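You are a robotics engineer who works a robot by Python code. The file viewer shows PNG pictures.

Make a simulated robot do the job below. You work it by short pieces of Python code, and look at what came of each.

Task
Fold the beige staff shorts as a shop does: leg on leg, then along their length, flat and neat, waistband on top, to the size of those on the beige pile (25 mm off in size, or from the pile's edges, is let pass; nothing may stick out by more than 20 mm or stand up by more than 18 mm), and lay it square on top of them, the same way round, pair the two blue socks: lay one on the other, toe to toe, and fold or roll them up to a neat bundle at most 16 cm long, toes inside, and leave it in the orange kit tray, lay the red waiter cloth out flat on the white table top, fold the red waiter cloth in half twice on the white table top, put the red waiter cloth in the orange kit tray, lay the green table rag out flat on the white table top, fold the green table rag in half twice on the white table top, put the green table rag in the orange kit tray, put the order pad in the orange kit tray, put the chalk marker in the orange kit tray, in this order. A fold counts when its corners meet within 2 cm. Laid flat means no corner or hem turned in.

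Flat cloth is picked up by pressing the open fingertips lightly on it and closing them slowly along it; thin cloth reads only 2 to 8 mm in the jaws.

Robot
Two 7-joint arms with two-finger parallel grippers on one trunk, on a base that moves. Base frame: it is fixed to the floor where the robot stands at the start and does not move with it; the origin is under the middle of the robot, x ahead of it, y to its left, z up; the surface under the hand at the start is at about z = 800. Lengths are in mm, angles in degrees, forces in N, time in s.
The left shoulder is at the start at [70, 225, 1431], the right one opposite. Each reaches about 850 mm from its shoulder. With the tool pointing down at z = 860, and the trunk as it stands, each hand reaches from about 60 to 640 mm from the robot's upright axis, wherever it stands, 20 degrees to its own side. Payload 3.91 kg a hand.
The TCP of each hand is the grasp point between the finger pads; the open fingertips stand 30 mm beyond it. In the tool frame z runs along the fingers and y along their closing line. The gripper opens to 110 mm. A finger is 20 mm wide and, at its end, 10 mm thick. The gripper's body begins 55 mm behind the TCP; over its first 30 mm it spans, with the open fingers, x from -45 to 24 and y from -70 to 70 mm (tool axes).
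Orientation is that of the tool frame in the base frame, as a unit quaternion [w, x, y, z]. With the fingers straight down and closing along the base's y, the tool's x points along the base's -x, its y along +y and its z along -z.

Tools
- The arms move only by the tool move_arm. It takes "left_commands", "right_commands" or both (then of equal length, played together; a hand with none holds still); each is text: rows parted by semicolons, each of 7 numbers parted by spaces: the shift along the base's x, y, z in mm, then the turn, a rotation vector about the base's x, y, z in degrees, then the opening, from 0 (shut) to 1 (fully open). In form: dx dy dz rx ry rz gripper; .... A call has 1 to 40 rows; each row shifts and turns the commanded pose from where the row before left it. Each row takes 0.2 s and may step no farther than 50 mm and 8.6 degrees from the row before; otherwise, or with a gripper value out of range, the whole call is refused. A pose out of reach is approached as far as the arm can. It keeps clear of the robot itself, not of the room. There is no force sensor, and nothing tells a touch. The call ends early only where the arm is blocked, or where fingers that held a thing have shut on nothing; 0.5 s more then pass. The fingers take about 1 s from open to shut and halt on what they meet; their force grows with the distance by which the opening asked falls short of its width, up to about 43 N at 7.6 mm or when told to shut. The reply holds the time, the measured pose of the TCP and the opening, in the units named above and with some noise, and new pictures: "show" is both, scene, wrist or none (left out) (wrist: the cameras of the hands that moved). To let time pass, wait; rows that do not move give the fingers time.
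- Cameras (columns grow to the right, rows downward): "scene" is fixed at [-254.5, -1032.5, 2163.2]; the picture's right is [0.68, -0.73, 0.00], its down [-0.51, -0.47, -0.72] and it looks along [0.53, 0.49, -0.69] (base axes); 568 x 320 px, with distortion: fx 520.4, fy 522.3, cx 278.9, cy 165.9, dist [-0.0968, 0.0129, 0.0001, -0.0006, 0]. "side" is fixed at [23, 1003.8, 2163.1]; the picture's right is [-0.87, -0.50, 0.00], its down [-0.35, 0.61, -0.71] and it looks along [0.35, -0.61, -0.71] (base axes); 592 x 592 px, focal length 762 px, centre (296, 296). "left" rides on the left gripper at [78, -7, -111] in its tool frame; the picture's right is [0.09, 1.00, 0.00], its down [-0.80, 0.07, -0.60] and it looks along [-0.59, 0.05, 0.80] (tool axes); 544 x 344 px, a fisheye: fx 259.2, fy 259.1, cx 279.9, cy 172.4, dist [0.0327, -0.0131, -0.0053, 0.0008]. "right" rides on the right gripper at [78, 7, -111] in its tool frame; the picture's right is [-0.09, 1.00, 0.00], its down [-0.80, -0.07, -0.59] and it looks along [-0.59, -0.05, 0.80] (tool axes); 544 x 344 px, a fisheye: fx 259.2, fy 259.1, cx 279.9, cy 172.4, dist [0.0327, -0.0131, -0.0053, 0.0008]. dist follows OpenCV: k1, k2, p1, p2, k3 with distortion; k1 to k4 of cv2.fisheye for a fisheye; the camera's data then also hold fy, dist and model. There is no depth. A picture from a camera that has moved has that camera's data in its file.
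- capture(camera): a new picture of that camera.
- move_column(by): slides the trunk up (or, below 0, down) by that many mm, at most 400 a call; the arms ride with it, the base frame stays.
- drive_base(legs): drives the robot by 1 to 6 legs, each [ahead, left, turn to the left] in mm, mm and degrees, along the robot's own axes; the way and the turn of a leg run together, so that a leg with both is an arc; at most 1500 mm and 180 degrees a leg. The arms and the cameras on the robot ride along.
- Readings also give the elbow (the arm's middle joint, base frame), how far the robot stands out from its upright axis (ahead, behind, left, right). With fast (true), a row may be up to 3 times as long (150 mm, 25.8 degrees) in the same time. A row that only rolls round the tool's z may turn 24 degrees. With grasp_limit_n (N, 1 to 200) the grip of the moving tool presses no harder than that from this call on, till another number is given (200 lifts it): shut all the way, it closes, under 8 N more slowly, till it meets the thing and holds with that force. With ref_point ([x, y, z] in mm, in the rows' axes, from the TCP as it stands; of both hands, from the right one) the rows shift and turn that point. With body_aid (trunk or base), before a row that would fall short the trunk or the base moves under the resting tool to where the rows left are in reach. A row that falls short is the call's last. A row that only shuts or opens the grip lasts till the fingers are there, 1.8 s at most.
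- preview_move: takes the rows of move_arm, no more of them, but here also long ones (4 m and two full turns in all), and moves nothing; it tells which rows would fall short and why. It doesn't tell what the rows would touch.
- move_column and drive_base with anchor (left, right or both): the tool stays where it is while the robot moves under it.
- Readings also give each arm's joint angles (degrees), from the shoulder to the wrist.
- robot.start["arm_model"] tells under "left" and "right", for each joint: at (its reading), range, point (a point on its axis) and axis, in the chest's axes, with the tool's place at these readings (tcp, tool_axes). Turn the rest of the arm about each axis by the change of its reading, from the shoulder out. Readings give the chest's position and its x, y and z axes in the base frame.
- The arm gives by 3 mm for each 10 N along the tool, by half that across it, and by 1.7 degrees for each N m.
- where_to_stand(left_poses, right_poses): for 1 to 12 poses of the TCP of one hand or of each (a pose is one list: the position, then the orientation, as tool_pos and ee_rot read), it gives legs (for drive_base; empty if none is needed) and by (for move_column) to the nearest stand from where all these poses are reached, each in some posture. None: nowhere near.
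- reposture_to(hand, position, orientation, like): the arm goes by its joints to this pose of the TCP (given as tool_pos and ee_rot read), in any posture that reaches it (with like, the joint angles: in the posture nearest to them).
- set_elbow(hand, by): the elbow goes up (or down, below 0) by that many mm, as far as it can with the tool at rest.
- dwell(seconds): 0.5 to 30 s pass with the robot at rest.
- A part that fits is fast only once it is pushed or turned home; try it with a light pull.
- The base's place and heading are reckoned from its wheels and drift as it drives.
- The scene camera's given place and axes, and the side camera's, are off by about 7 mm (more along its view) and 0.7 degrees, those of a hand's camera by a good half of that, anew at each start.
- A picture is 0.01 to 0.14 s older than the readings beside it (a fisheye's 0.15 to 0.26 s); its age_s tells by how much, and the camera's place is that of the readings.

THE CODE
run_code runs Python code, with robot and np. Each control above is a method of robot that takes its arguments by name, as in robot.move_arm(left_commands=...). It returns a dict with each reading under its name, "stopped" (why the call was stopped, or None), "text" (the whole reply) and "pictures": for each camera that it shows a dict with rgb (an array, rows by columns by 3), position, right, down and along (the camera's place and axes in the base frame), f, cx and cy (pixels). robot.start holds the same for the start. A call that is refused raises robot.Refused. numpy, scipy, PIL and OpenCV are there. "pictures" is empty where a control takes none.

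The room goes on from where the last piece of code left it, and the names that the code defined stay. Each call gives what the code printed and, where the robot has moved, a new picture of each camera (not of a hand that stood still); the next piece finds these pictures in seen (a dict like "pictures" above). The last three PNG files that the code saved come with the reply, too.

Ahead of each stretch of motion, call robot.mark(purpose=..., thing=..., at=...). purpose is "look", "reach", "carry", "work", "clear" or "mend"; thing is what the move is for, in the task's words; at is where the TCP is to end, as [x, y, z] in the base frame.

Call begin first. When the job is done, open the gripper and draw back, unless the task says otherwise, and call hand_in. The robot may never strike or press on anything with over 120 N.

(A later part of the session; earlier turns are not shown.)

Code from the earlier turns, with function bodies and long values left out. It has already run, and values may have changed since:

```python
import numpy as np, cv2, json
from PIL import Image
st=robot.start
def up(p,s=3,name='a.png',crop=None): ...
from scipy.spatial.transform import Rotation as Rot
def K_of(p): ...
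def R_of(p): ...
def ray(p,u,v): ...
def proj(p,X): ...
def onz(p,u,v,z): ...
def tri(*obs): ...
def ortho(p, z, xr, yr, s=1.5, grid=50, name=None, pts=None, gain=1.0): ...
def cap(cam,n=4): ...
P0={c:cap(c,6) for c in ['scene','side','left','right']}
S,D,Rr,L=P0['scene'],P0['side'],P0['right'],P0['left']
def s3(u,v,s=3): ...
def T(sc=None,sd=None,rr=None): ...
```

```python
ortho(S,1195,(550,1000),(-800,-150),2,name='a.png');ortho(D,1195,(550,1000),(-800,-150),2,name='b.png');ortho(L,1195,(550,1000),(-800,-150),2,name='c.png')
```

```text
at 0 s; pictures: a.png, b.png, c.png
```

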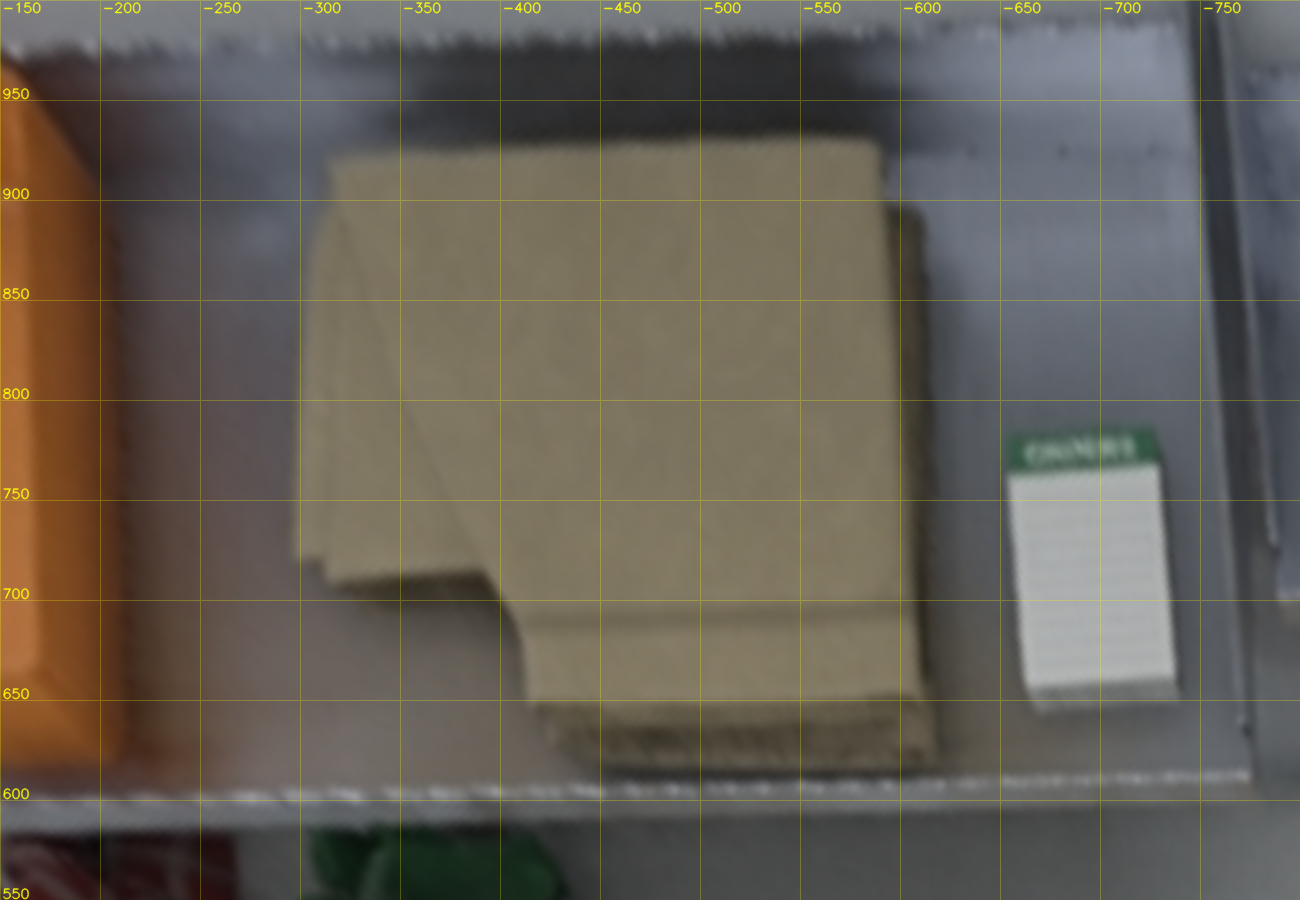

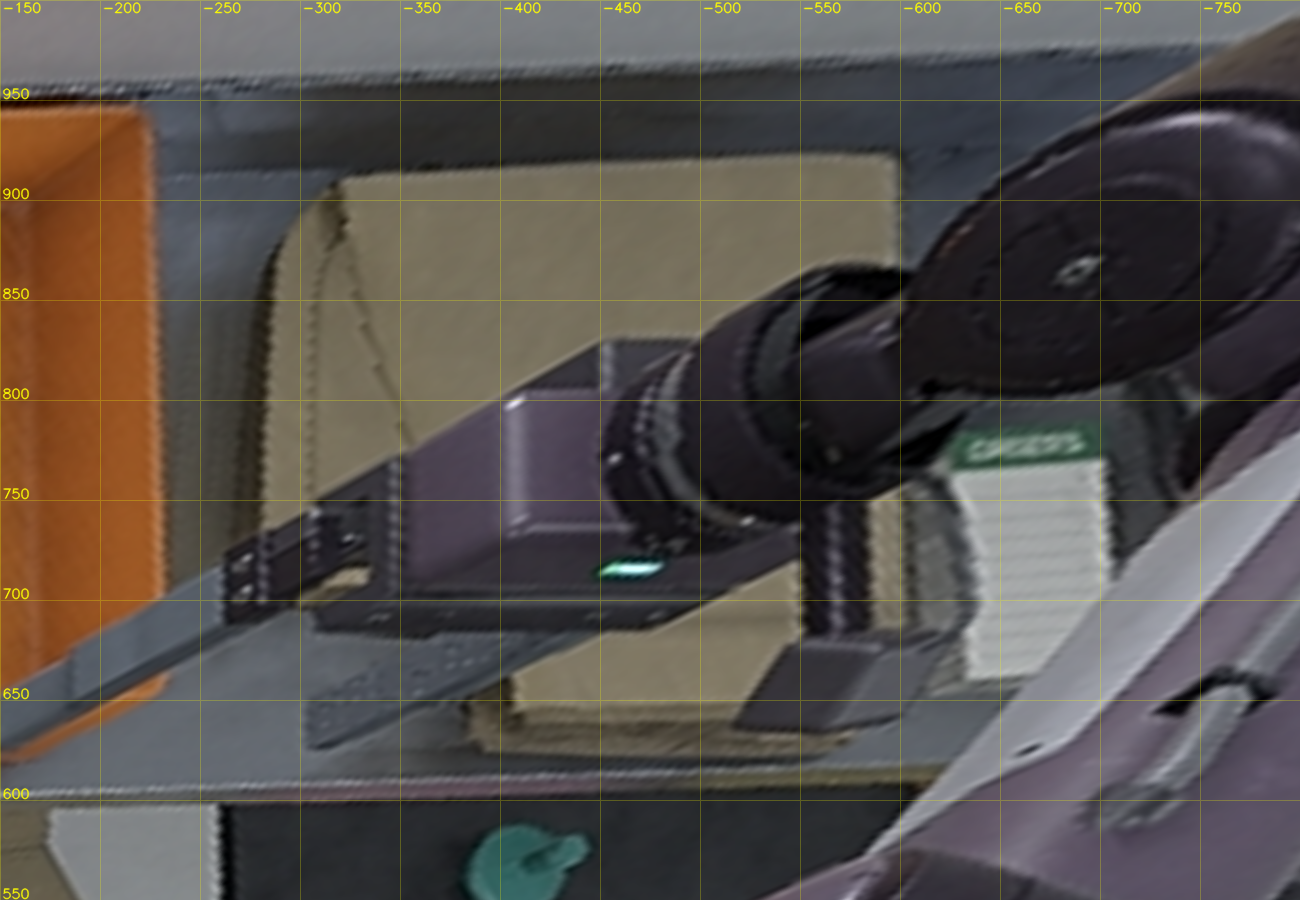

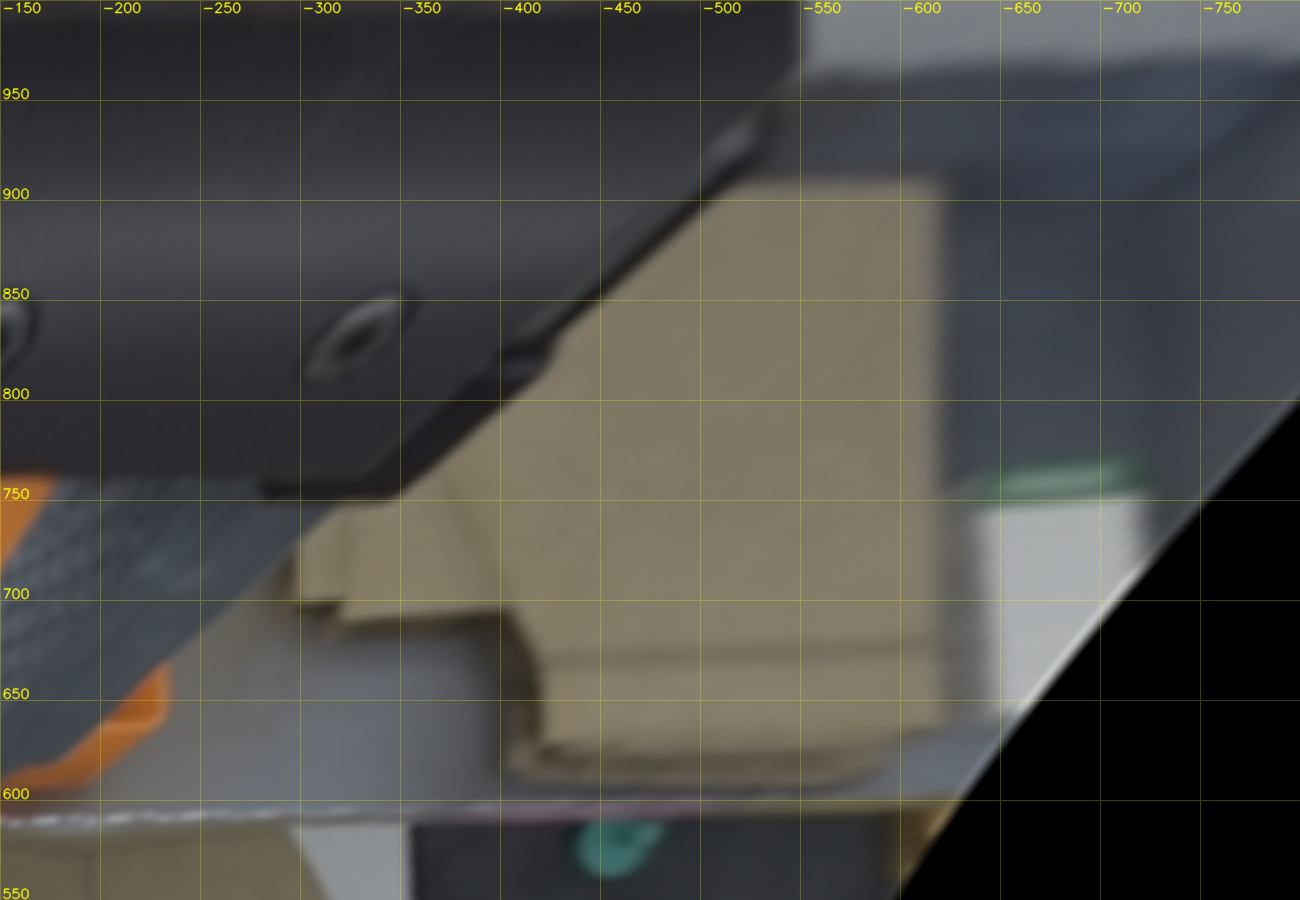

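```python
ortho(L,800,(150,1000),(-800,650),1.2,name='a.png')
up(Rr,4,'b.png',crop=(80,90,480,260))
up(L,4,'c.png',crop=(60,90,460,260))
def kinsetup(side):
    m=st['arm_model'][side]
    return np.array(m['at']),np.array(m['point']),np.array(m['axis']),np.array(m['tcp']),np.array(m['tool_axes']).T,np.array(m['range'])
KM={s:kinsetup(s) for s in ['left','right']}
def fk(side,q):
    at,pt,ax,tcp,Rt,_=KM[side]
    R=np.eye(3);t=np.zeros(3);P=[]
    for i in range(7):
        P.append(R@pt[i]+t)
        Ri=Rot.from_rotvec(ax[i]/np.linalg.norm(ax[i])*np.radians(q[i]-at[i])).as_matrix()
        t=R@(pt[i]-Ri@pt[i])+t; R=R@Ri
    return np.array(P),R@tcp+t,R@Rt
for s in ['left','right']:
    P,t,R=fk(s,np.zeros(7)); print(s,P.round(0),t.round(0),R.round(2))
r=robot.preview_move(right_commands="200 -200 -500 0 0 0 1")
print(r)
```

```text
left [[  65.  156.    0.]
 [  65.  226.    0.]
 [  65.  226.  -90.]
 [  86.  226. -300.]
 [  67.  226. -585.]
 [  67.  225. -660.]
 [  68.  225. -715.]] [  68.  225. -850.] [[-1. -0.  0.]
 [-0.  1. -0.]
 [-0. -0. -1.]]
right [[  65. -154.    0.]
 [  65. -224.    1.]
 [  65. -224.  -89.]
 [  86. -224. -299.]
 [  67. -224. -584.]
 [  67. -224. -659.]
 [  68. -224. -714.]] [  68. -225. -849.] [[-1.  0.  0.]
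 [ 0.  1. -0.]
 [-0. -0. -1.]]
{'stopped': None, 'text': 'right hand would fall short: row 1 (row 1: joint 1, 2 at its end (1 is at the shoulder); short by 137.0 mm and 0.0 degrees; another posture of the arm reaches the last pose; with body_aid the robot looks for a place from which the rows are in reach)', 'right hand would fall short': 'row 1 (row 1: joint 1, 2 at its end (1 is at the shoulder); short by 137.0 mm and 0.0 degrees; another posture of the arm reaches the last pose; with body_aid the robot looks for a place from which the rows are in reach)', 'pictures': {}}
at 0 s; pictures: scene, side, a.png, b.png, c.png
```

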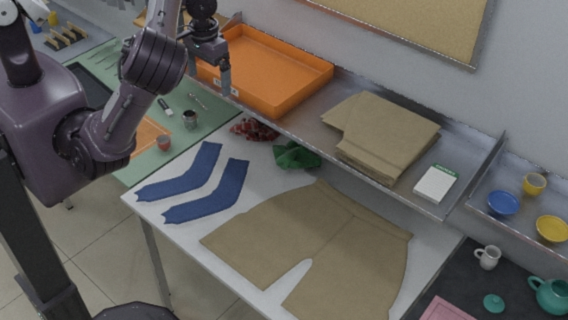

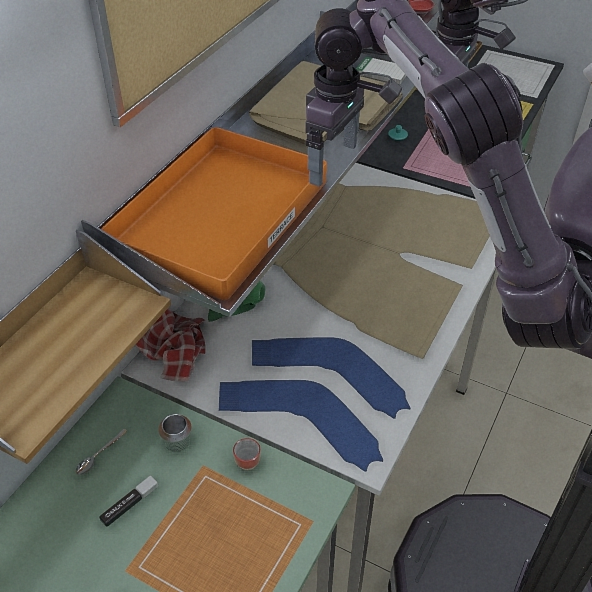

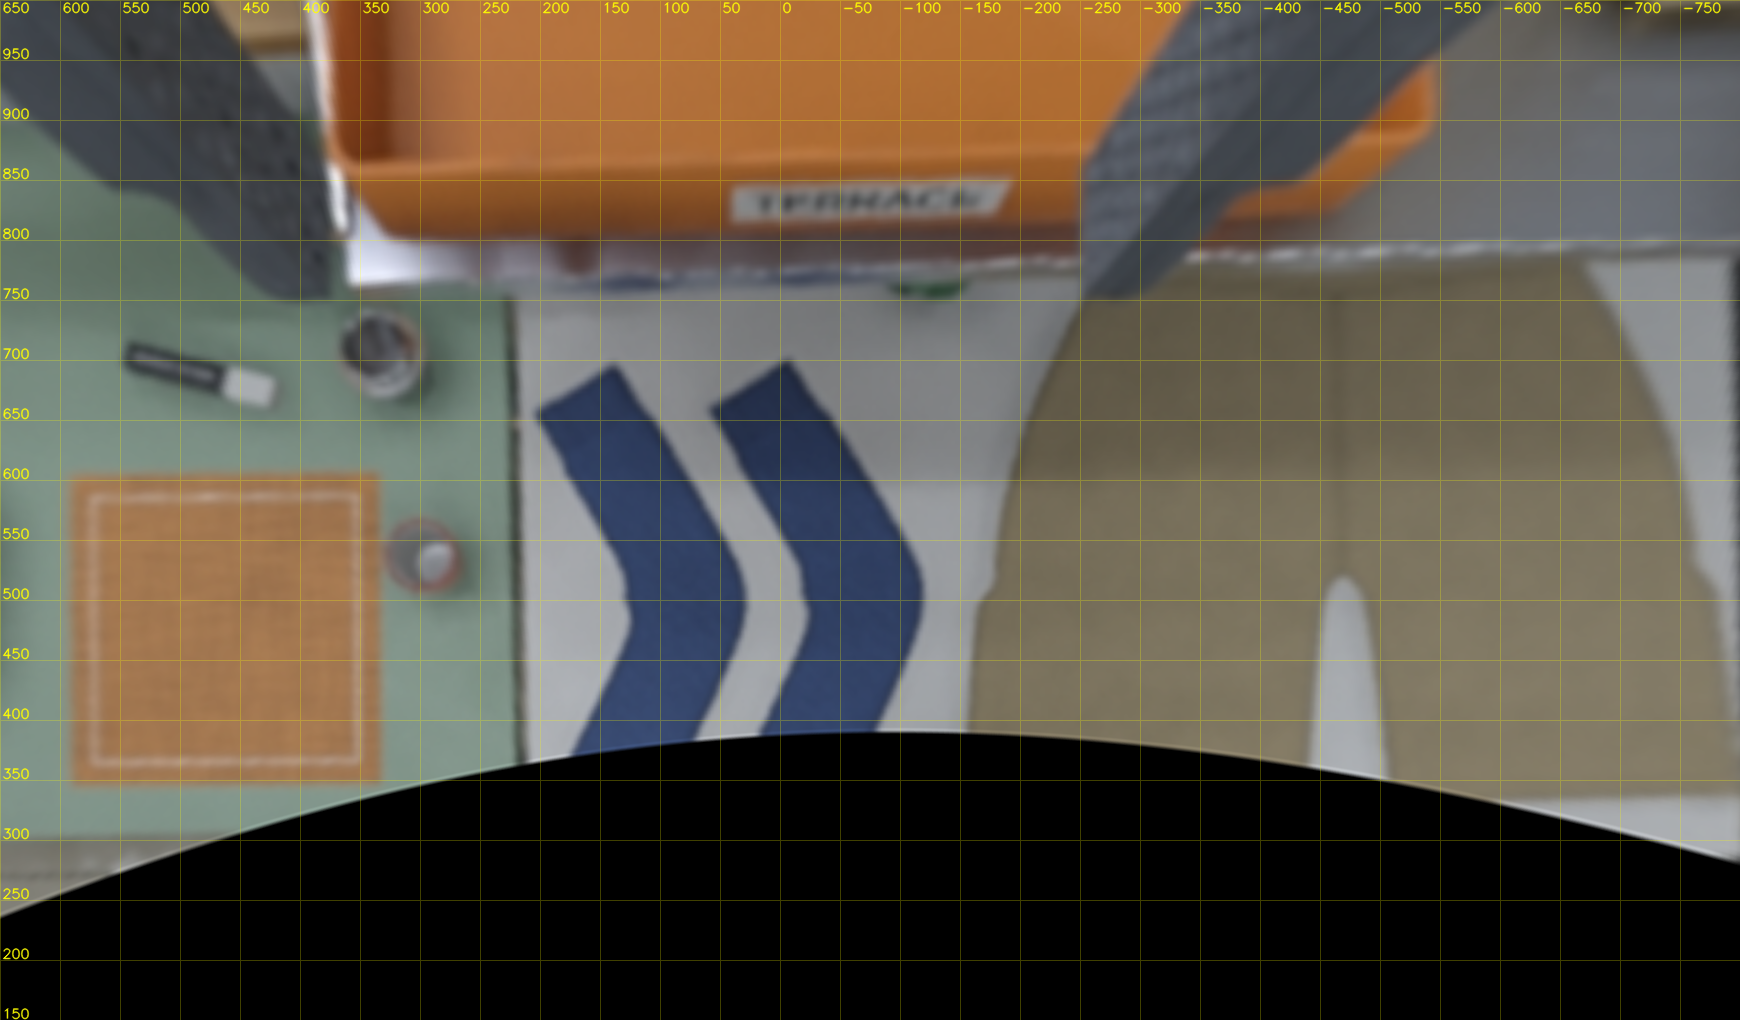

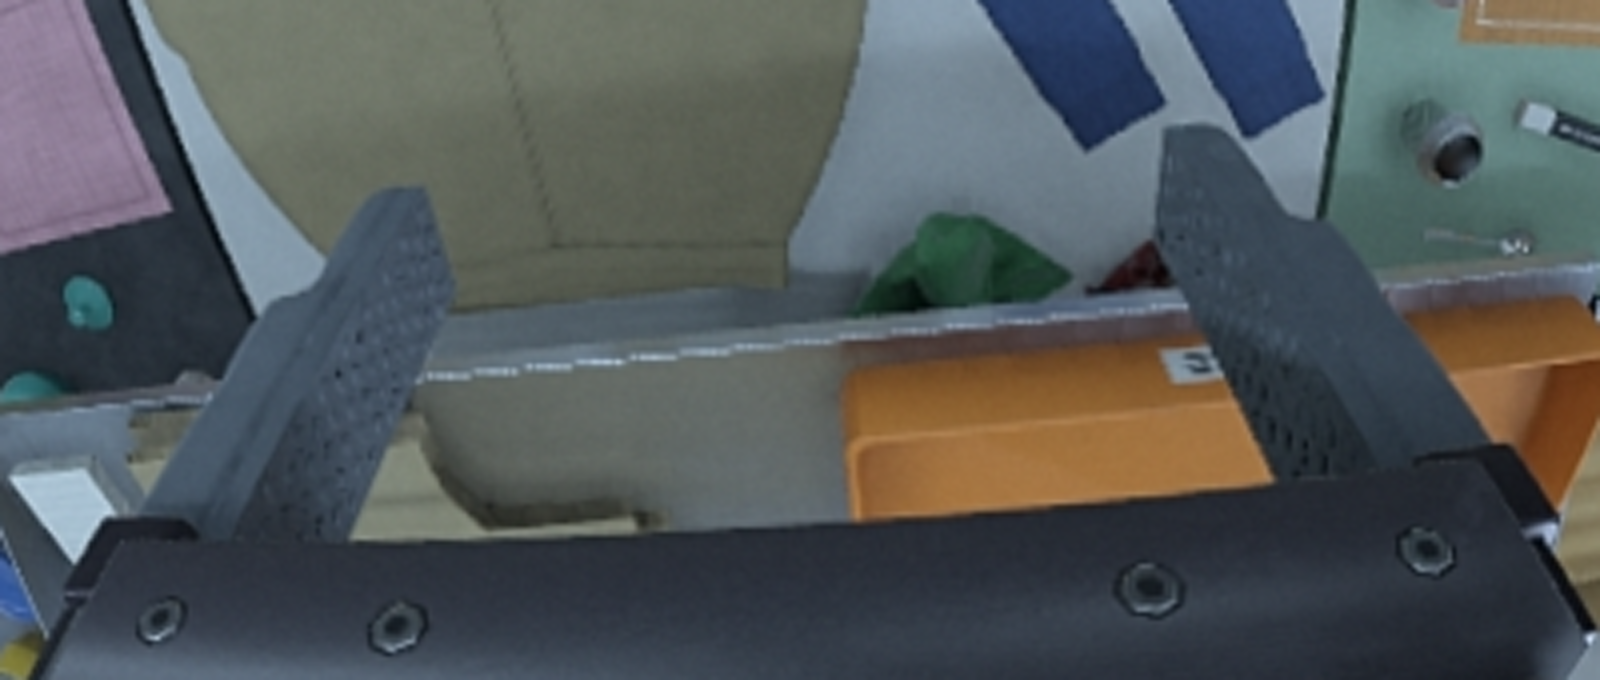

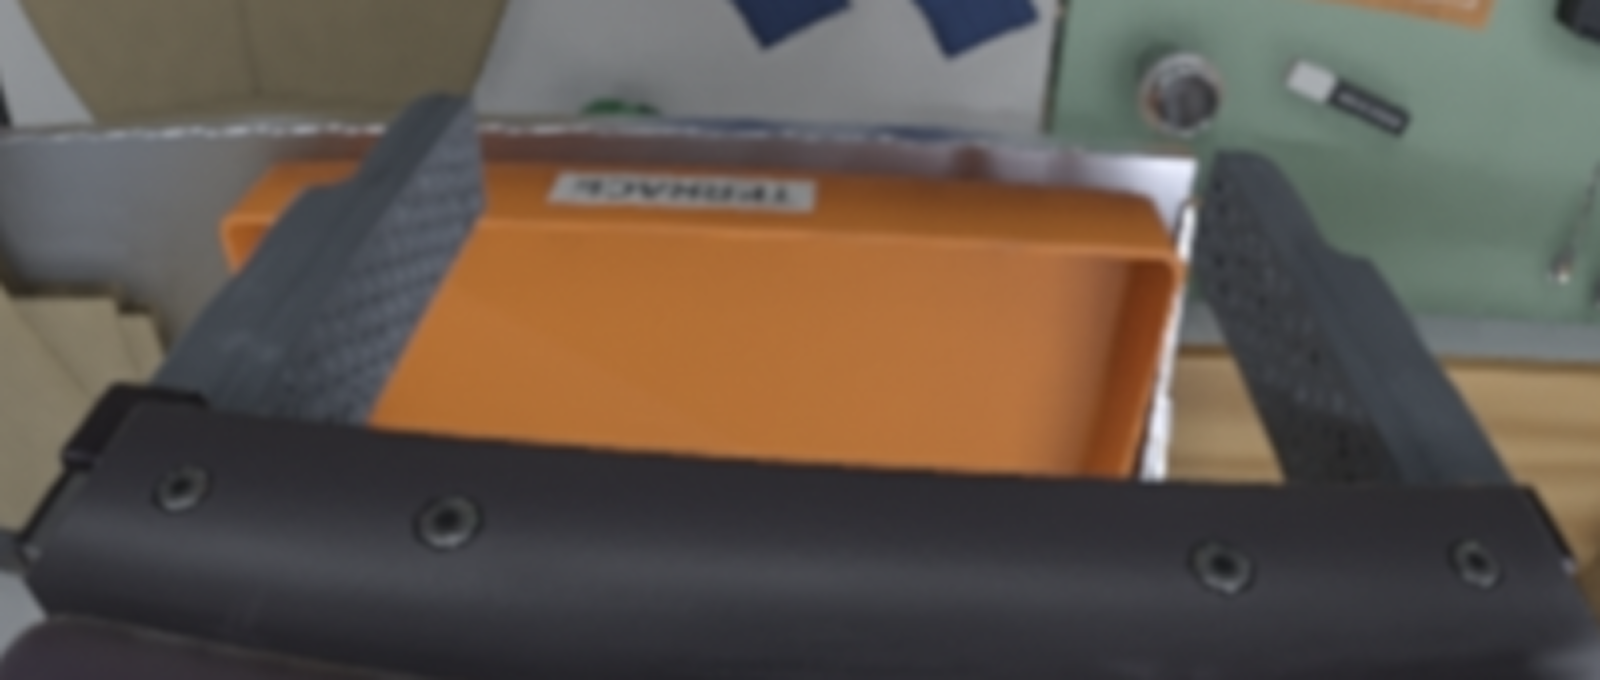

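```python
from scipy.optimize import least_squares
def o2px(p,c,r,yr1,z=800,xr1=1000,s=1.2): return proj(p,[xr1-r/s,yr1-c/s,z])
F={}
def add(name,cam,uv): F.setdefault(name,{})[cam]=np.array(uv,float)
tab={'scene':(450,dict(s2l=(247,379),s2r=(331,333),s1l=(424,374),s1r=(508,328),s2t=(330,831),s2tl=(279,808),s1t=(514,827),s1tl=(463,803),hLo=(682,788),hLi=(1031,781),hRi=(1116,779),cr=(1067,549),wc=(1056,266),wR=(1296,182),wL=(812,183),g1=(98,442))),
'side':(650,dict(s2l=(525,394),s2r=(606,342),s1l=(699,386),s1r=(780,337),s2t=(600,835),s2tl=(551,811),s1t=(781,830),s1tl=(731,805),hLo=(957,789),hLi=(1294,778),hRi=(1378,776),cr=(1329,551),wc=(1324,271),g1=(366,452),g2=(369,765),g3=(54,457))),
'right':(650,dict(s2l=(520,400),s2r=(602,353),s1l=(695,397),s1r=(777,348),s2tl=(547,822),s1tl=(728,818),hLo=(949,805),hLi=(1293,796),hRi=(1376,795),hRo=(1724,786),cr=(1329,567),wc=(1326,288),wL=(1090,211),g1=(367,461),g2=(371,772),g3=(56,463),g4=(60,774))),
'left':(650,dict(s2l=(535,412),s2r=(615,364),s1l=(709,408),s1r=(789,358),cr=(1343,576),g1=(380,472),g2=(383,784),g3=(71,475),g4=(72,787)))}
for cam,(y1,d) in tab.items():
    for n,(c,r) in d.items(): add(n,cam,o2px(P0[cam],c,r,y1))
tab2={'scene':dict(p1=(878,136),p2=(329,156),p3=(326,582),p4=(528,703),p5=(918,694),pad1=(1008,478),pad2=(1158,464),pad3=(1175,677)),
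'side':dict(p1=(897,154),p2=(338,177),p4=(515,705),pad1=(950,473),pad2=(1105,458)),
'left':dict(p1=(942,176),p3=(342,620),p4=(543,745),p5=(945,722),pad1=(982,510),pad2=(1145,492))}
for cam,d in tab2.items():
    for n,(c,r) in d.items(): add(n,cam,o2px(P0[cam],c,r,-150,1195,1000,2))
add('t1','scene',s3(1002,195));add('t1','side',s3(533,318,2.5))
add('t2','scene',s3(826,320));add('t2','right',s3(878,603))
def c4(u,v,x0,y0): return ((u+.5)/4-.5+x0,(v+.5)/4-.5+y0)
add('t2','left',c4(222,220,60,90))
add('t3','side',s3(560,700,2.5));add('t3','right',s3(1455,538));add('t3','left',c4(1180,258,60,90))
add('sh1','side',s3(575,778,2.5));add('sh1','right',s3(1440,466));add('sh1','left',c4(1196,157,60,90))
def adj(p,v):
    q=dict(p); R=Rot.from_rotvec(v[3:]).as_matrix()
    Rc=R@R_of(p)   # correction in camera frame
    q['right'],q['down'],q['along']=Rc
    q['position']=np.array(p['position'])+R_of(p).T@v[:3]
    return q
cams=['scene','side','right','left']
names=[n for n in F if len(F[n])>1]
X0=np.array([tri(*[(P0[c],*uv) for c,uv in F[n].items()])[0] for n in names])
flat=[i for i,n in enumerate(names) if n[0] in 'shcw' and n!='sh1']
def res(x):
    cv=x[:24].reshape(4,6); X=x[25:].reshape(-1,3); zt=x[24]; r=[]
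    Q={c:adj(P0[c],cv[i]) for i,c in enumerate(cams)}
    for i,n in enumerate(names):
        w=0.5 if i in flat or n[0]=='g' else 1.0
        for c,uv in F[n].items(): r+=list((proj(Q[c],X[i])-uv)/w)
    for i in flat: r.append((X[i,2]-zt)/1.5)
    for i in range(4):
        sp=np.array([4,4,7]) if i<2 else np.array([2.3,2.3,3.5]); sr=np.radians(0.45 if i<2 else 0.27)
        r+=list(cv[i,:3]/sp)+list(cv[i,3:]/sr)
    r.append((zt-803)/6)
    return np.array(r)
sol=least_squares(res,np.r_[np.zeros(24),803,X0.ravel()],loss='soft_l1',x_scale='jac')
CV={c:sol.x[6*i:6*i+6] for i,c in enumerate(cams)}
for c in cams: print(c,CV[c][:3].round(1),np.degrees(CV[c][3:]).round(2))
print('zt',sol.x[24],'rms',np.sqrt(np.mean(sol.fun**2)))
for n,X in zip(names,sol.x[25:].reshape(-1,3)): print(n,X.round(1))
```

```text
scene [ 1.3 -0.2  0.7] [ 0.69  0.01 -0.2 ]
side [ 1.2 -1.  -1. ] [ 0.1  -0.49 -0.13]
right [-0.8 -2.3 -0.8] [-0.2   0.04  0.13]
left [1.1 1.5 2.7] [ 0.02 -0.27 -0.27]
zt 805.9787805362738 rms 0.4371830525847637
s2l [656.2 209.8 806.1]
s2r [696.6 143.  806. ]
s1l [660.2  65.9 806.3]
s1r [700.4  -1.2 806. ]
s2t [289.2 149.  805.4]
s2tl [309.1 189.7 805.4]
s1t [292.3  -1.5 805.4]
s1tl [313.   39.9 805.3]
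hLo [ 323.8 -143.4  808.4]
hLi [ 331.5 -427.   805.9]
hRi [ 332.6 -496.3  805.9]
cr [ 520.4 -456.8  805.5]
wc [ 750.6 -451.8  806.7]
wL [ 813.5 -256.3  806.7]
g1 [609.7 339.6 800.5]
g2 [350.  338.  799.6]
g3 [607.9 599.1 799.6]
g4 [347.8 598.6 798.5]
p1 [ 904.5 -605.2 1195.1]
p2 [ 899.4 -332.5 1189.5]
p3 [ 697.7 -324.6 1184.1]
p4 [ 635.2 -425.6 1185.7]
p5 [ 640.8 -619.8 1188.2]
pad1 [ 758.1 -660.9 1176.7]
pad2 [ 763.7 -736.7 1178.9]
t1 [ 910.4 -200.8 1215.5]
t2 [ 625.1 -206.6 1217.4]
t3 [ 616.   204.8 1215.9]
sh1 [ 595.3  221.9 1160.3]
at 0 s; pictures: none, as the robot has not moved
```

```python
def fix(cam,p): return adj(p,CV[cam])
def look(cam,n=4): return fix(cam,cap(cam,n))
C0={c:fix(c,P0[c]) for c in cams}
def chestT(r): return np.array(r['chest position']),np.array(r['chest axes']).T
def armpts(side,r):
    c,Rc=chestT(r); P,t,R=fk(side,r[side+'_joint angles'])
    return P@Rc.T+c, Rc@t+c, Rc@R
def draw(p,s,segs=(),circ=(),name='a.png',crop=None):
    im=cv2.resize(p['rgb'],None,fx=s,fy=s,interpolation=cv2.INTER_CUBIC)
    f=lambda X:tuple(int(round(a)) for a in (proj(p,X)+.5)*s-.5)
    for a,b in segs:
        a=np.array(a,float);b=np.array(b,float)
        for k in range(10): cv2.line(im,f(a+(b-a)*k/10),f(a+(b-a)*(k+1)/10),(0,255,255),1,cv2.LINE_AA)
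    for X,r in circ:
        d=np.linalg.norm(np.array(X)-p['position']); cv2.circle(im,f(X),int(r/d*p['f']*s),(255,255,0),1,cv2.LINE_AA)
    if crop: im=im[int(crop[1]*s):int(crop[3]*s),int(crop[0]*s):int(crop[2]*s)]
    Image.fromarray(im).save(name)
def box(lo,hi):
    import itertools
    V=list(itertools.product(*zip(lo,hi)))
    return [(a,b) for a,b in itertools.combinations(V,2) if sum(x!=y for x,y in zip(a,b))==1]
segs=[];circ=[]
for s in ['left','right']:
    P,t,R=armpts(s,st)
    segs+=[(P[i],P[i+1]) for i in range(6)]+[(P[6],t)]
    circ+=[(P[1],70),(P[3],60),(P[5],45)]
    for sg in (1,-1):
        segs+=[(t+R@np.array([x,sg*55,30]),t+R@np.array([x,sg*65,30])) for x in(-10,10)]+[(t+R@np.array([-10,sg*y,30]),t+R@np.array([10,sg*y,30])) for y in (55,65)]
segs+=box((-90,-130,1150),(130,130,1500))
segs+=[((595,222,1160),(610,-780,1160)),((595,222,1140),(610,-780,1140)),((915,222,1160),(930,-780,1160)),((915,222,800),(930,-780,800)),((270,215,800),(285,-790,800)),((270,215,800),(915,225,800)),((285,-790,800),(930,-780,800))]
draw(C0['scene'],3,segs,circ,'a.png');draw(C0['side'],2.5,segs,circ,'b.png')
print(onz(C0['scene'],*s3(1425,213),1400), onz(C0['side'],*s3(297,315,2.5),1400))
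for cam,uv in (('scene',s3(1425,213)),('side',s3(297,315,2.5))):
    o,d=ray(C0[cam],*uv); print(o+d*(905-o[0])/d[0])
```

```text
[ 917.12572819 -648.92409251 1400.        ] [ 888.11900875  115.67263106 1400.        ]
[ 905.         -652.90317522 1407.90443509]
[ 905.           98.37602977 1385.10134673]
at 0 s; pictures: a.png, b.png
```

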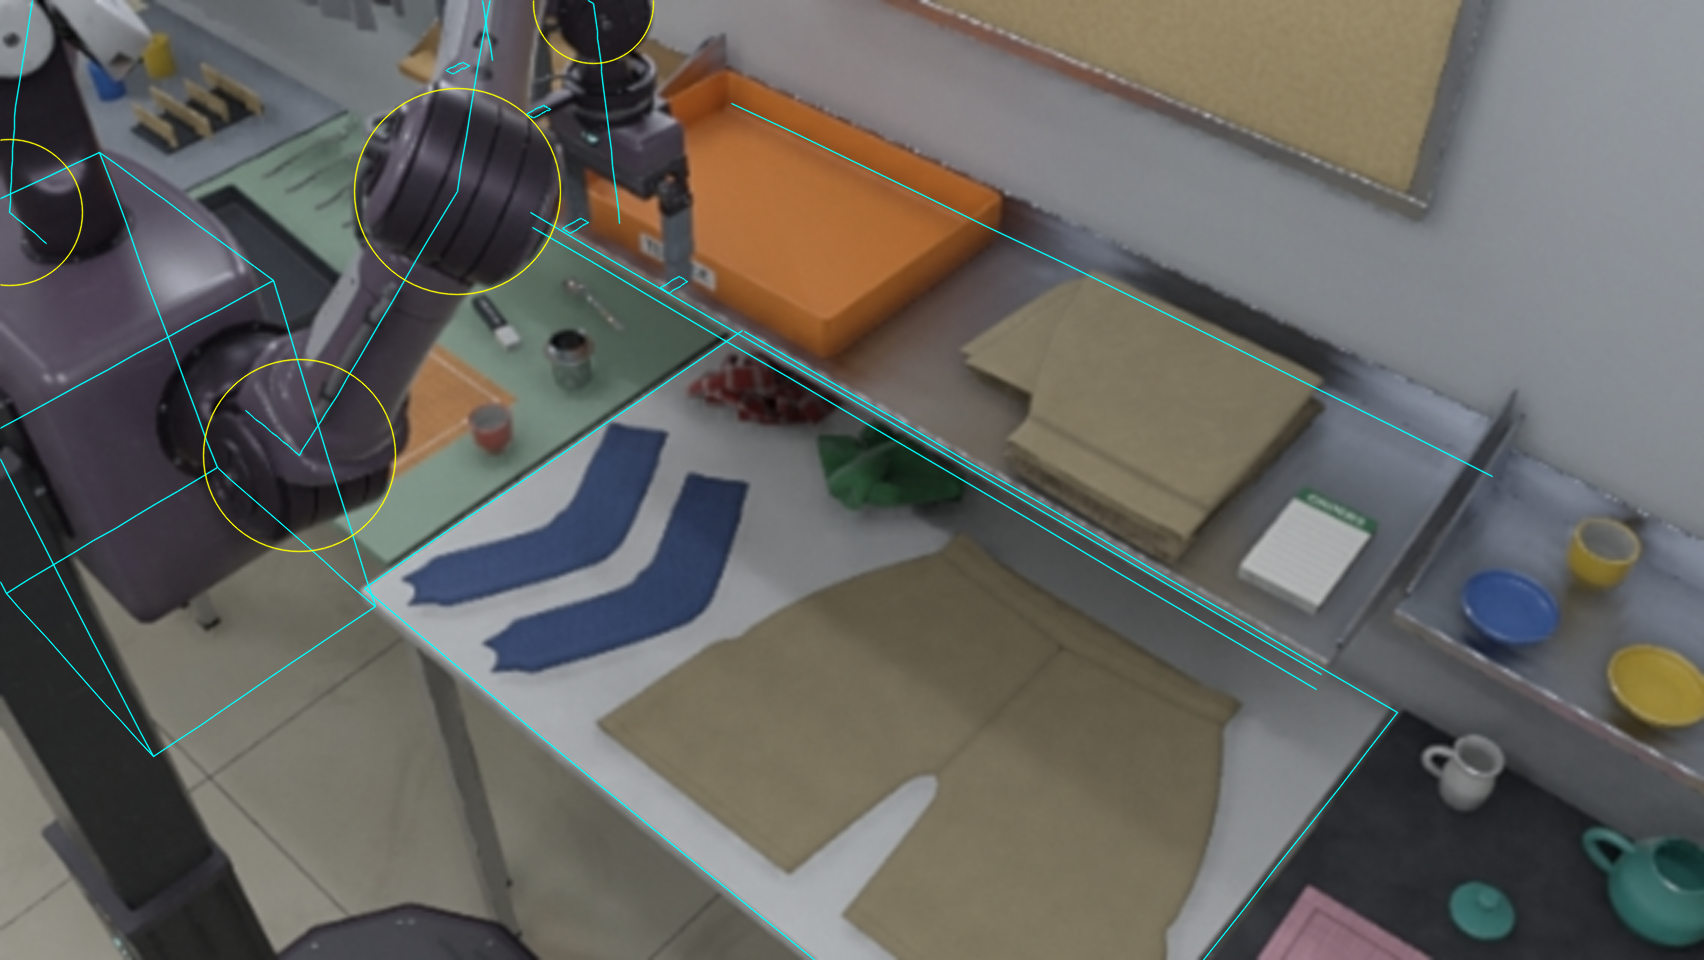

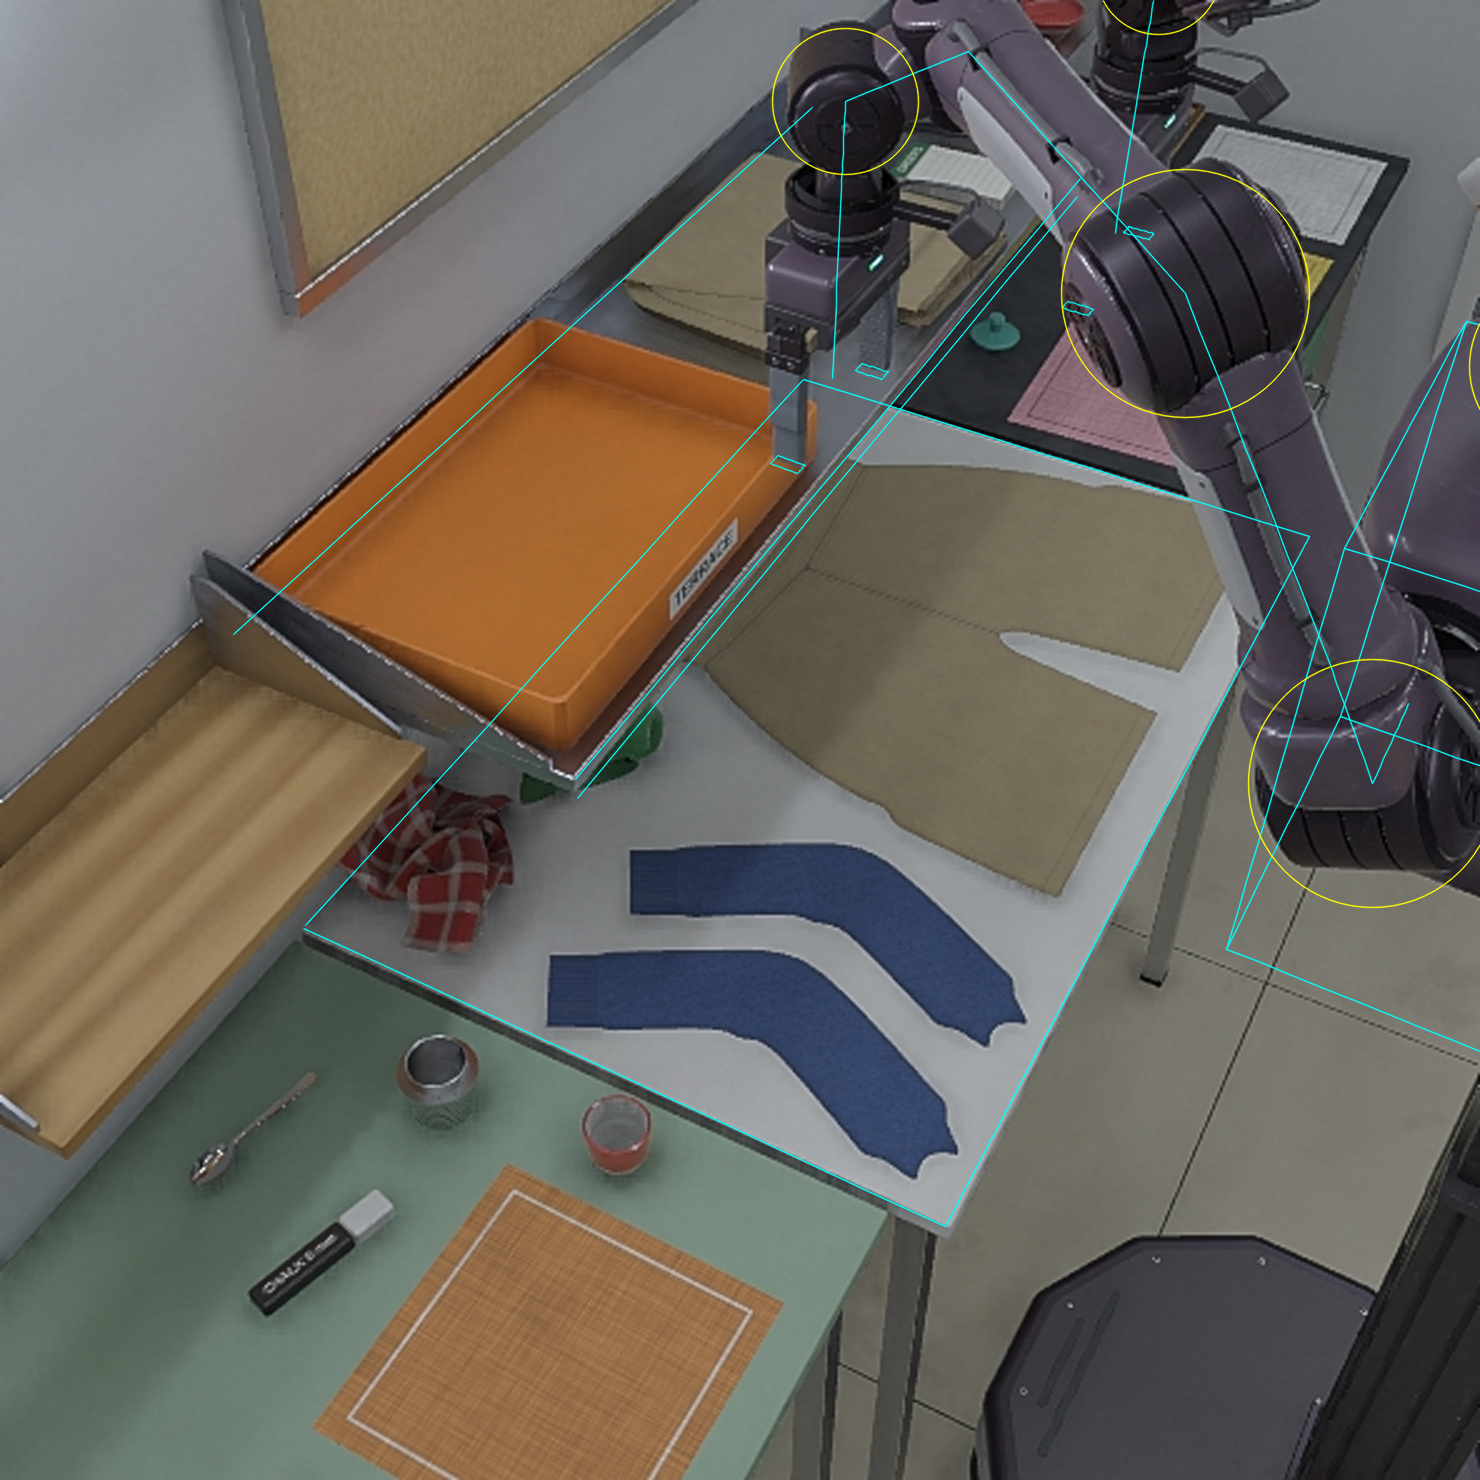

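```python
def rotm(ax,a):
    x,y,z=ax; c=np.cos(a); s=np.sin(a); C=1-c
    return np.array([[c+x*x*C,x*y*C-z*s,x*z*C+y*s],[y*x*C+z*s,c+y*y*C,y*z*C-x*s],[z*x*C-y*s,z*y*C+x*s,c+z*z*C]])
for s in KM:
    k=list(KM[s]); k[2]=k[2]/np.linalg.norm(k[2],axis=1)[:,None]; KM[s]=tuple(k)
def fk(side,q,axes=False):
    at,pt,ax,tcp,Rt,_=KM[side]
    R=np.eye(3);t=np.zeros(3);P=np.zeros((7,3));A=np.zeros((7,3))
    for i in range(7):
        P[i]=R@pt[i]+t; A[i]=R@ax[i]
        Ri=rotm(ax[i],np.radians(q[i]-at[i]))
        t=R@(pt[i]-Ri@pt[i])+t; R=R@Ri
    return (P,R@tcp+t,R@Rt,A) if axes else (P,R@tcp+t,R@Rt)
RX=lambda a:rotm((1,0,0),np.radians(a)); RY=lambda a:rotm((0,1,0),np.radians(a)); RZ=lambda a:rotm((0,0,1),np.radians(a))
R0=np.diag([-1.,1,-1])
def ori(yaw=0,tilt=0,lean=0):
    # tilt>0: fingers point away from the camera side (forward at yaw 0); lean: about the tool's x (lean>0: fingers point to +y at yaw 0)
    return RZ(yaw)@RX(lean)@RY(-tilt)@R0
def chest_of(b): return np.array([b[0],b[1],b[3]])+RZ(b[2])@np.array([5.,0,0]),RZ(b[2])
def spheres(side,q,ch):
    c,Rc=ch; P,t,R=fk(side,q); P=P@Rc.T+c; t=Rc@t+c; R=Rc@R
    S_=[P[1],P[2],P[2]*.5+P[3]*.5,P[3],P[3]*.7+P[4]*.3,P[3]*.4+P[4]*.6,P[3]*.15+P[4]*.85,P[4],P[5],P[6]]
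    r=[70,55,45,65,45,42,45,45,45,42]
    for v,rr in (((-10,45,-85),40),((-10,-45,-85),40),((78,0,-111),28),((0,0,-25),25)):
        S_.append(t+R@np.array(v));r.append(rr)
    return np.array(S_),np.array(r,float),t,R
def sdbox(X,lo,hi):
    d=np.maximum(np.array(lo)-X,X-np.array(hi)); return np.linalg.norm(np.maximum(d,0),axis=1)+np.minimum(d.max(1),0)
def clear(Sp,r,ch):
    c,Rc=ch
    shelf=sdbox(Sp,(597,-790,1140),(930,230,1220))-r
    table=sdbox(Sp,(272,-1500,700),(930,1200,800))-r
    wall=900-Sp[:,0]-r
    body=sdbox((Sp-c)@Rc,(-150,-125,-220),(110,125,250))-r; body[:2]=99
    table[-1]=99
    return shelf,table,wall,body
def ik(side,pos,R,ch,q0,iters=60,pref=None,w=0.0):
    c,Rc=ch; p=Rc.T@(np.array(pos)-c); Rg=Rc.T@R; q=np.array(q0,float); rng=KM[side][5]
    for it in range(iters):
        P,t,Rt,A=fk(side,q,True)
        e=np.r_[p-t,200*Rot.from_matrix(Rg@Rt.T).as_rotvec()]
        if np.linalg.norm(e)<0.3 and (w==0 or it>20): break
        J=np.vstack([np.cross(A,t-P).T,200*A.T])
        free=np.ones(7)
        for _ in range(3):
            Jf=J*free; Ji=Jf.T@np.linalg.inv(Jf@Jf.T+25*np.eye(6)); dq=np.degrees(Ji@e)
            if w: dq+=(np.eye(7)-Ji@Jf)@(free*w*(pref-q))
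            bad=((q<=rng[:,0]+1e-6)&(dq<0))|((q>=rng[:,1]-1e-6)&(dq>0))
            if not bad.any(): break
            free[bad]=0
        dq*=min(1,15/max(abs(dq).max(),1e-9)); q=np.clip(q+dq,rng[:,0],rng[:,1])
    return q,np.linalg.norm(e)
def plan(keys,b0,bfree=(1,1,1,1),seeds=None,verbose=True,mj=8):
    # keys: list of dict side->(tip, R, wrot)
    sides=['left','right']; b0=np.array(b0,float); bf=np.array(bfree,bool)
    idx=[(k,s) for k,K in enumerate(keys) for s in sides if s in K]
    q0=[]; last={'left':np.array([30,30,-30,80,0,-40,0.]),'right':np.array([30,30,-30,80,0,-40,0.])}
    if seeds: last.update(seeds)
    for k,s in idx:
        tip,R,_=keys[k][s]; q,e=ik(s,np.array(tip)-30*R[:,2],R,chest_of(b0),last[s]); last[s]=q; q0.append(q)
    nb=bf.sum()
    def rs(x,rep=False):
        b=b0.copy(); b[bf]=x[:nb]; ch=chest_of(b); Q=x[nb:].reshape(-1,7); out=[]; sp={}; prev={}
        for (k,s),q in zip(idx,Q):
            Sp,r,t,R=spheres(s,q,ch); sp[k,s]=(Sp,r); tip,Rg,w=keys[k][s]
            e=t+30*R[:,2]-tip; er=np.degrees(Rot.from_matrix(R@Rg.T).as_rotvec())
            cl=clear(Sp,r,ch); rng=KM[s][5]
            out+=[e*2,er*w,np.minimum(cl[0]-30,0),np.minimum(cl[1]-8,0),np.minimum(cl[2]-10,0),np.minimum(cl[3]-20,0),2*np.maximum(rng[:,0]+mj-q,0),2*np.maximum(q-rng[:,1]+mj,0),[min(q[3]-25,0)]]
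            if s in prev: out.append(0.1*(q-prev[s]))
            prev[s]=q
            if rep: print(k,s,'q',q.round(0),'e',np.linalg.norm(e).round(1),'er',er.round(0),'shelf,table,wall,body',[int(c.min()) for c in cl],'elbow',Sp[3].round(0))
        for k in range(len(keys)):
            if (k,'left') in sp and (k,'right') in sp:
                (A,ra),(B,rb)=sp[k,'left'],sp[k,'right']
                d=np.linalg.norm(A[:,None]-B[None],axis=2)-ra[:,None]-rb[None]
                out.append(np.minimum(d.min(1)-35,0)); out.append(np.minimum(d.min(0)-35,0))
                if rep: print('  arms',int(d.min()))
        out.append([max(b[0]-130,0),max(b[3]-1440,0),0.1*b[2]])
        if rep: print('base',b.round(0))
        return np.concatenate(out)
    so=least_squares(rs,np.r_[b0[bf],np.ravel(q0)],max_nfev=40,x_scale=np.r_[np.array([5,5,1,5])[bf],np.ones(7*len(idx))])
    if verbose: rs(so.x,True)
    print('cost',so.cost); return so
import time
t0=time.time()
def foldkeys(hem,wst):
    H=[(350,-765,802),(348,-620,920),(346,-460,960),(344,-300,910),(342,-168,808)]
    W=[(790,-632,802),(789,-545,875),(788,-452,900),(787,-360,870),(786,-275,808)]
    ks=[]
    for i in range(5):
        wr=np.array([3,.3,1.]) if i==0 else np.array([.5,.3,.6])
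        ks.append({hem:(np.array(H[i]),ori(0,0),wr),wst:(np.array(W[i]),ori(0,30),wr)})
    return ks
so=plan(foldkeys('right','left'),(80,-380,0,1250)); print(time.time()-t0)
so=plan(foldkeys('left','right'),(80,-560,0,1250)); print(time.time()-t0)
```

```text
0 left q [ 56.  -6. -58.  22.   2. -44.  68.] e 1.0 er [ -1. -17.  -5.] shelf,table,wall,body [111, 12, 125, 93] elbow [ 395. -374. 1080.]
0 right q [  -2.   -2.   -1.  109.   -8. -107.  -14.] e 0.0 er [-0. -0. -0.] shelf,table,wall,body [230, 77, 500, 46] elbow [  21. -641.  936.]
1 left q [ 49.   9. -34.  54. -17. -70.  65.] e 0.0 er [ 0. -4.  0.] shelf,table,wall,body [33, 99, 116, 99] elbow [ 413. -293. 1055.]
1 right q [  -9.    5.  -27.  135.   -5. -107.   10.] e 0.1 er [ -0. -18.  -0.] shelf,table,wall,body [255, 99, 538, 32] elbow [ -24. -653.  937.]
2 left q [ 37.  23. -29.  77. -20. -70.  66.] e 0.1 er [ -0. -11.   0.] shelf,table,wall,body [29, 99, 123, 99] elbow [ 391. -202. 1023.]
2 right q [   8.    6.  -59.  133.   -5. -108.   42.] e 0.1 er [  5. -25.   0.] shelf,table,wall,body [259, 99, 552, 19] elbow [  48. -682.  940.]
3 left q [ 33.  33. -22.  78. -40. -63.  79.] e 0.1 er [ 0. -7. -0.] shelf,table,wall,body [29, 99, 121, 99] elbow [ 383. -148. 1030.]
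3 right q [  20.   -9.  -81.  107.  -14. -101.   76.] e 0.7 er [  6. -28.  -1.] shelf,table,wall,body [279, 99, 555, 18] elbow [ 128. -628.  961.]
4 left q [ 29.  38. -18.  70. -44. -53.  77.] e 0.0 er [ 1. -1.  0.] shelf,table,wall,body [64, 61, 117, 99] elbow [ 372. -118. 1035.]
4 right q [ 32. -16. -99.  83. -18. -62. 102.] e 0.5 er [ 24. -29.   4.] shelf,table,wall,body [335, 46, 555, 18] elbow [ 184. -611.  996.]
  arms 191
  arms 188
  arms 131
  arms 34
  arms 46
base [  28. -414.  -23. 1235.]
cost 332.3843175080632
5.04617166519165
0 left q [  15.   -7. -105.   92.   25.  -76.   27.] e 0.3 er [  0. -28.  -0.] shelf,table,wall,body [333, 67, 551, 19] elbow [  -2. -512.  979.]
0 right q [ 16.  15.  28.  76.   9. -84.  16.] e 0.1 er [-0. 16. -1.] shelf,table,wall,body [79, 75, 87, 99] elbow [ 405. -768.  995.]
1 left q [  19.   -6.  -81.  108.   22. -108.    7.] e 0.7 er [  5. -14.   1.] shelf,table,wall,body [245, 99, 527, 18] elbow [  11. -485.  987.]
1 right q [ 15.  22.   4.  85.  17. -82.  31.] e 0.0 er [-1. -0. -0.] shelf,table,wall,body [29, 99, 113, 99] elbow [ 427. -789. 1004.]
2 left q [   8.   -5.  -47.  117.    8. -107.  -14.] e 0.1 er [  3. -18.   1.] shelf,table,wall,body [245, 99, 539, 20] elbow [ -23. -514.  974.]
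2 right q [ 26.  28. -20.  77.  22. -77.  46.] e 0.1 er [  0. -11.   0.] shelf,table,wall,body [29, 99, 123, 99] elbow [ 468. -762. 1034.]
3 left q [  19.  -10.  -23.   94.   -2. -107.  -28.] e 0.0 er [ 3. -7.  0.] shelf,table,wall,body [236, 99, 520, 22] elbow [  27. -481.  994.]
3 right q [ 45.  16. -22.  48.  10. -72.  54.] e 0.0 er [ 1. -3.  0.] shelf,table,wall,body [40, 99, 118, 99] elbow [ 467. -660. 1074.]
4 left q [ 33.  -8. -10.  58.  -6. -87. -36.] e 0.1 er [ 3. -5.  0.] shelf,table,wall,body [251, 81, 517, 55] elbow [  52. -416. 1030.]
4 right q [ 51.   9. -28.  23.   5. -36.  67.] e 0.8 er [ 17. -10.   8.] shelf,table,wall,body [80, 31, 123, 99] elbow [ 452. -619. 1095.]
  arms 34
  arms 44
  arms 163
  arms 193
  arms 243
base [  57. -725.   55. 1266.]
cost 240.3093707541363
10.469982147216797
at 0 s; pictures: none, as the robot has not moved
```

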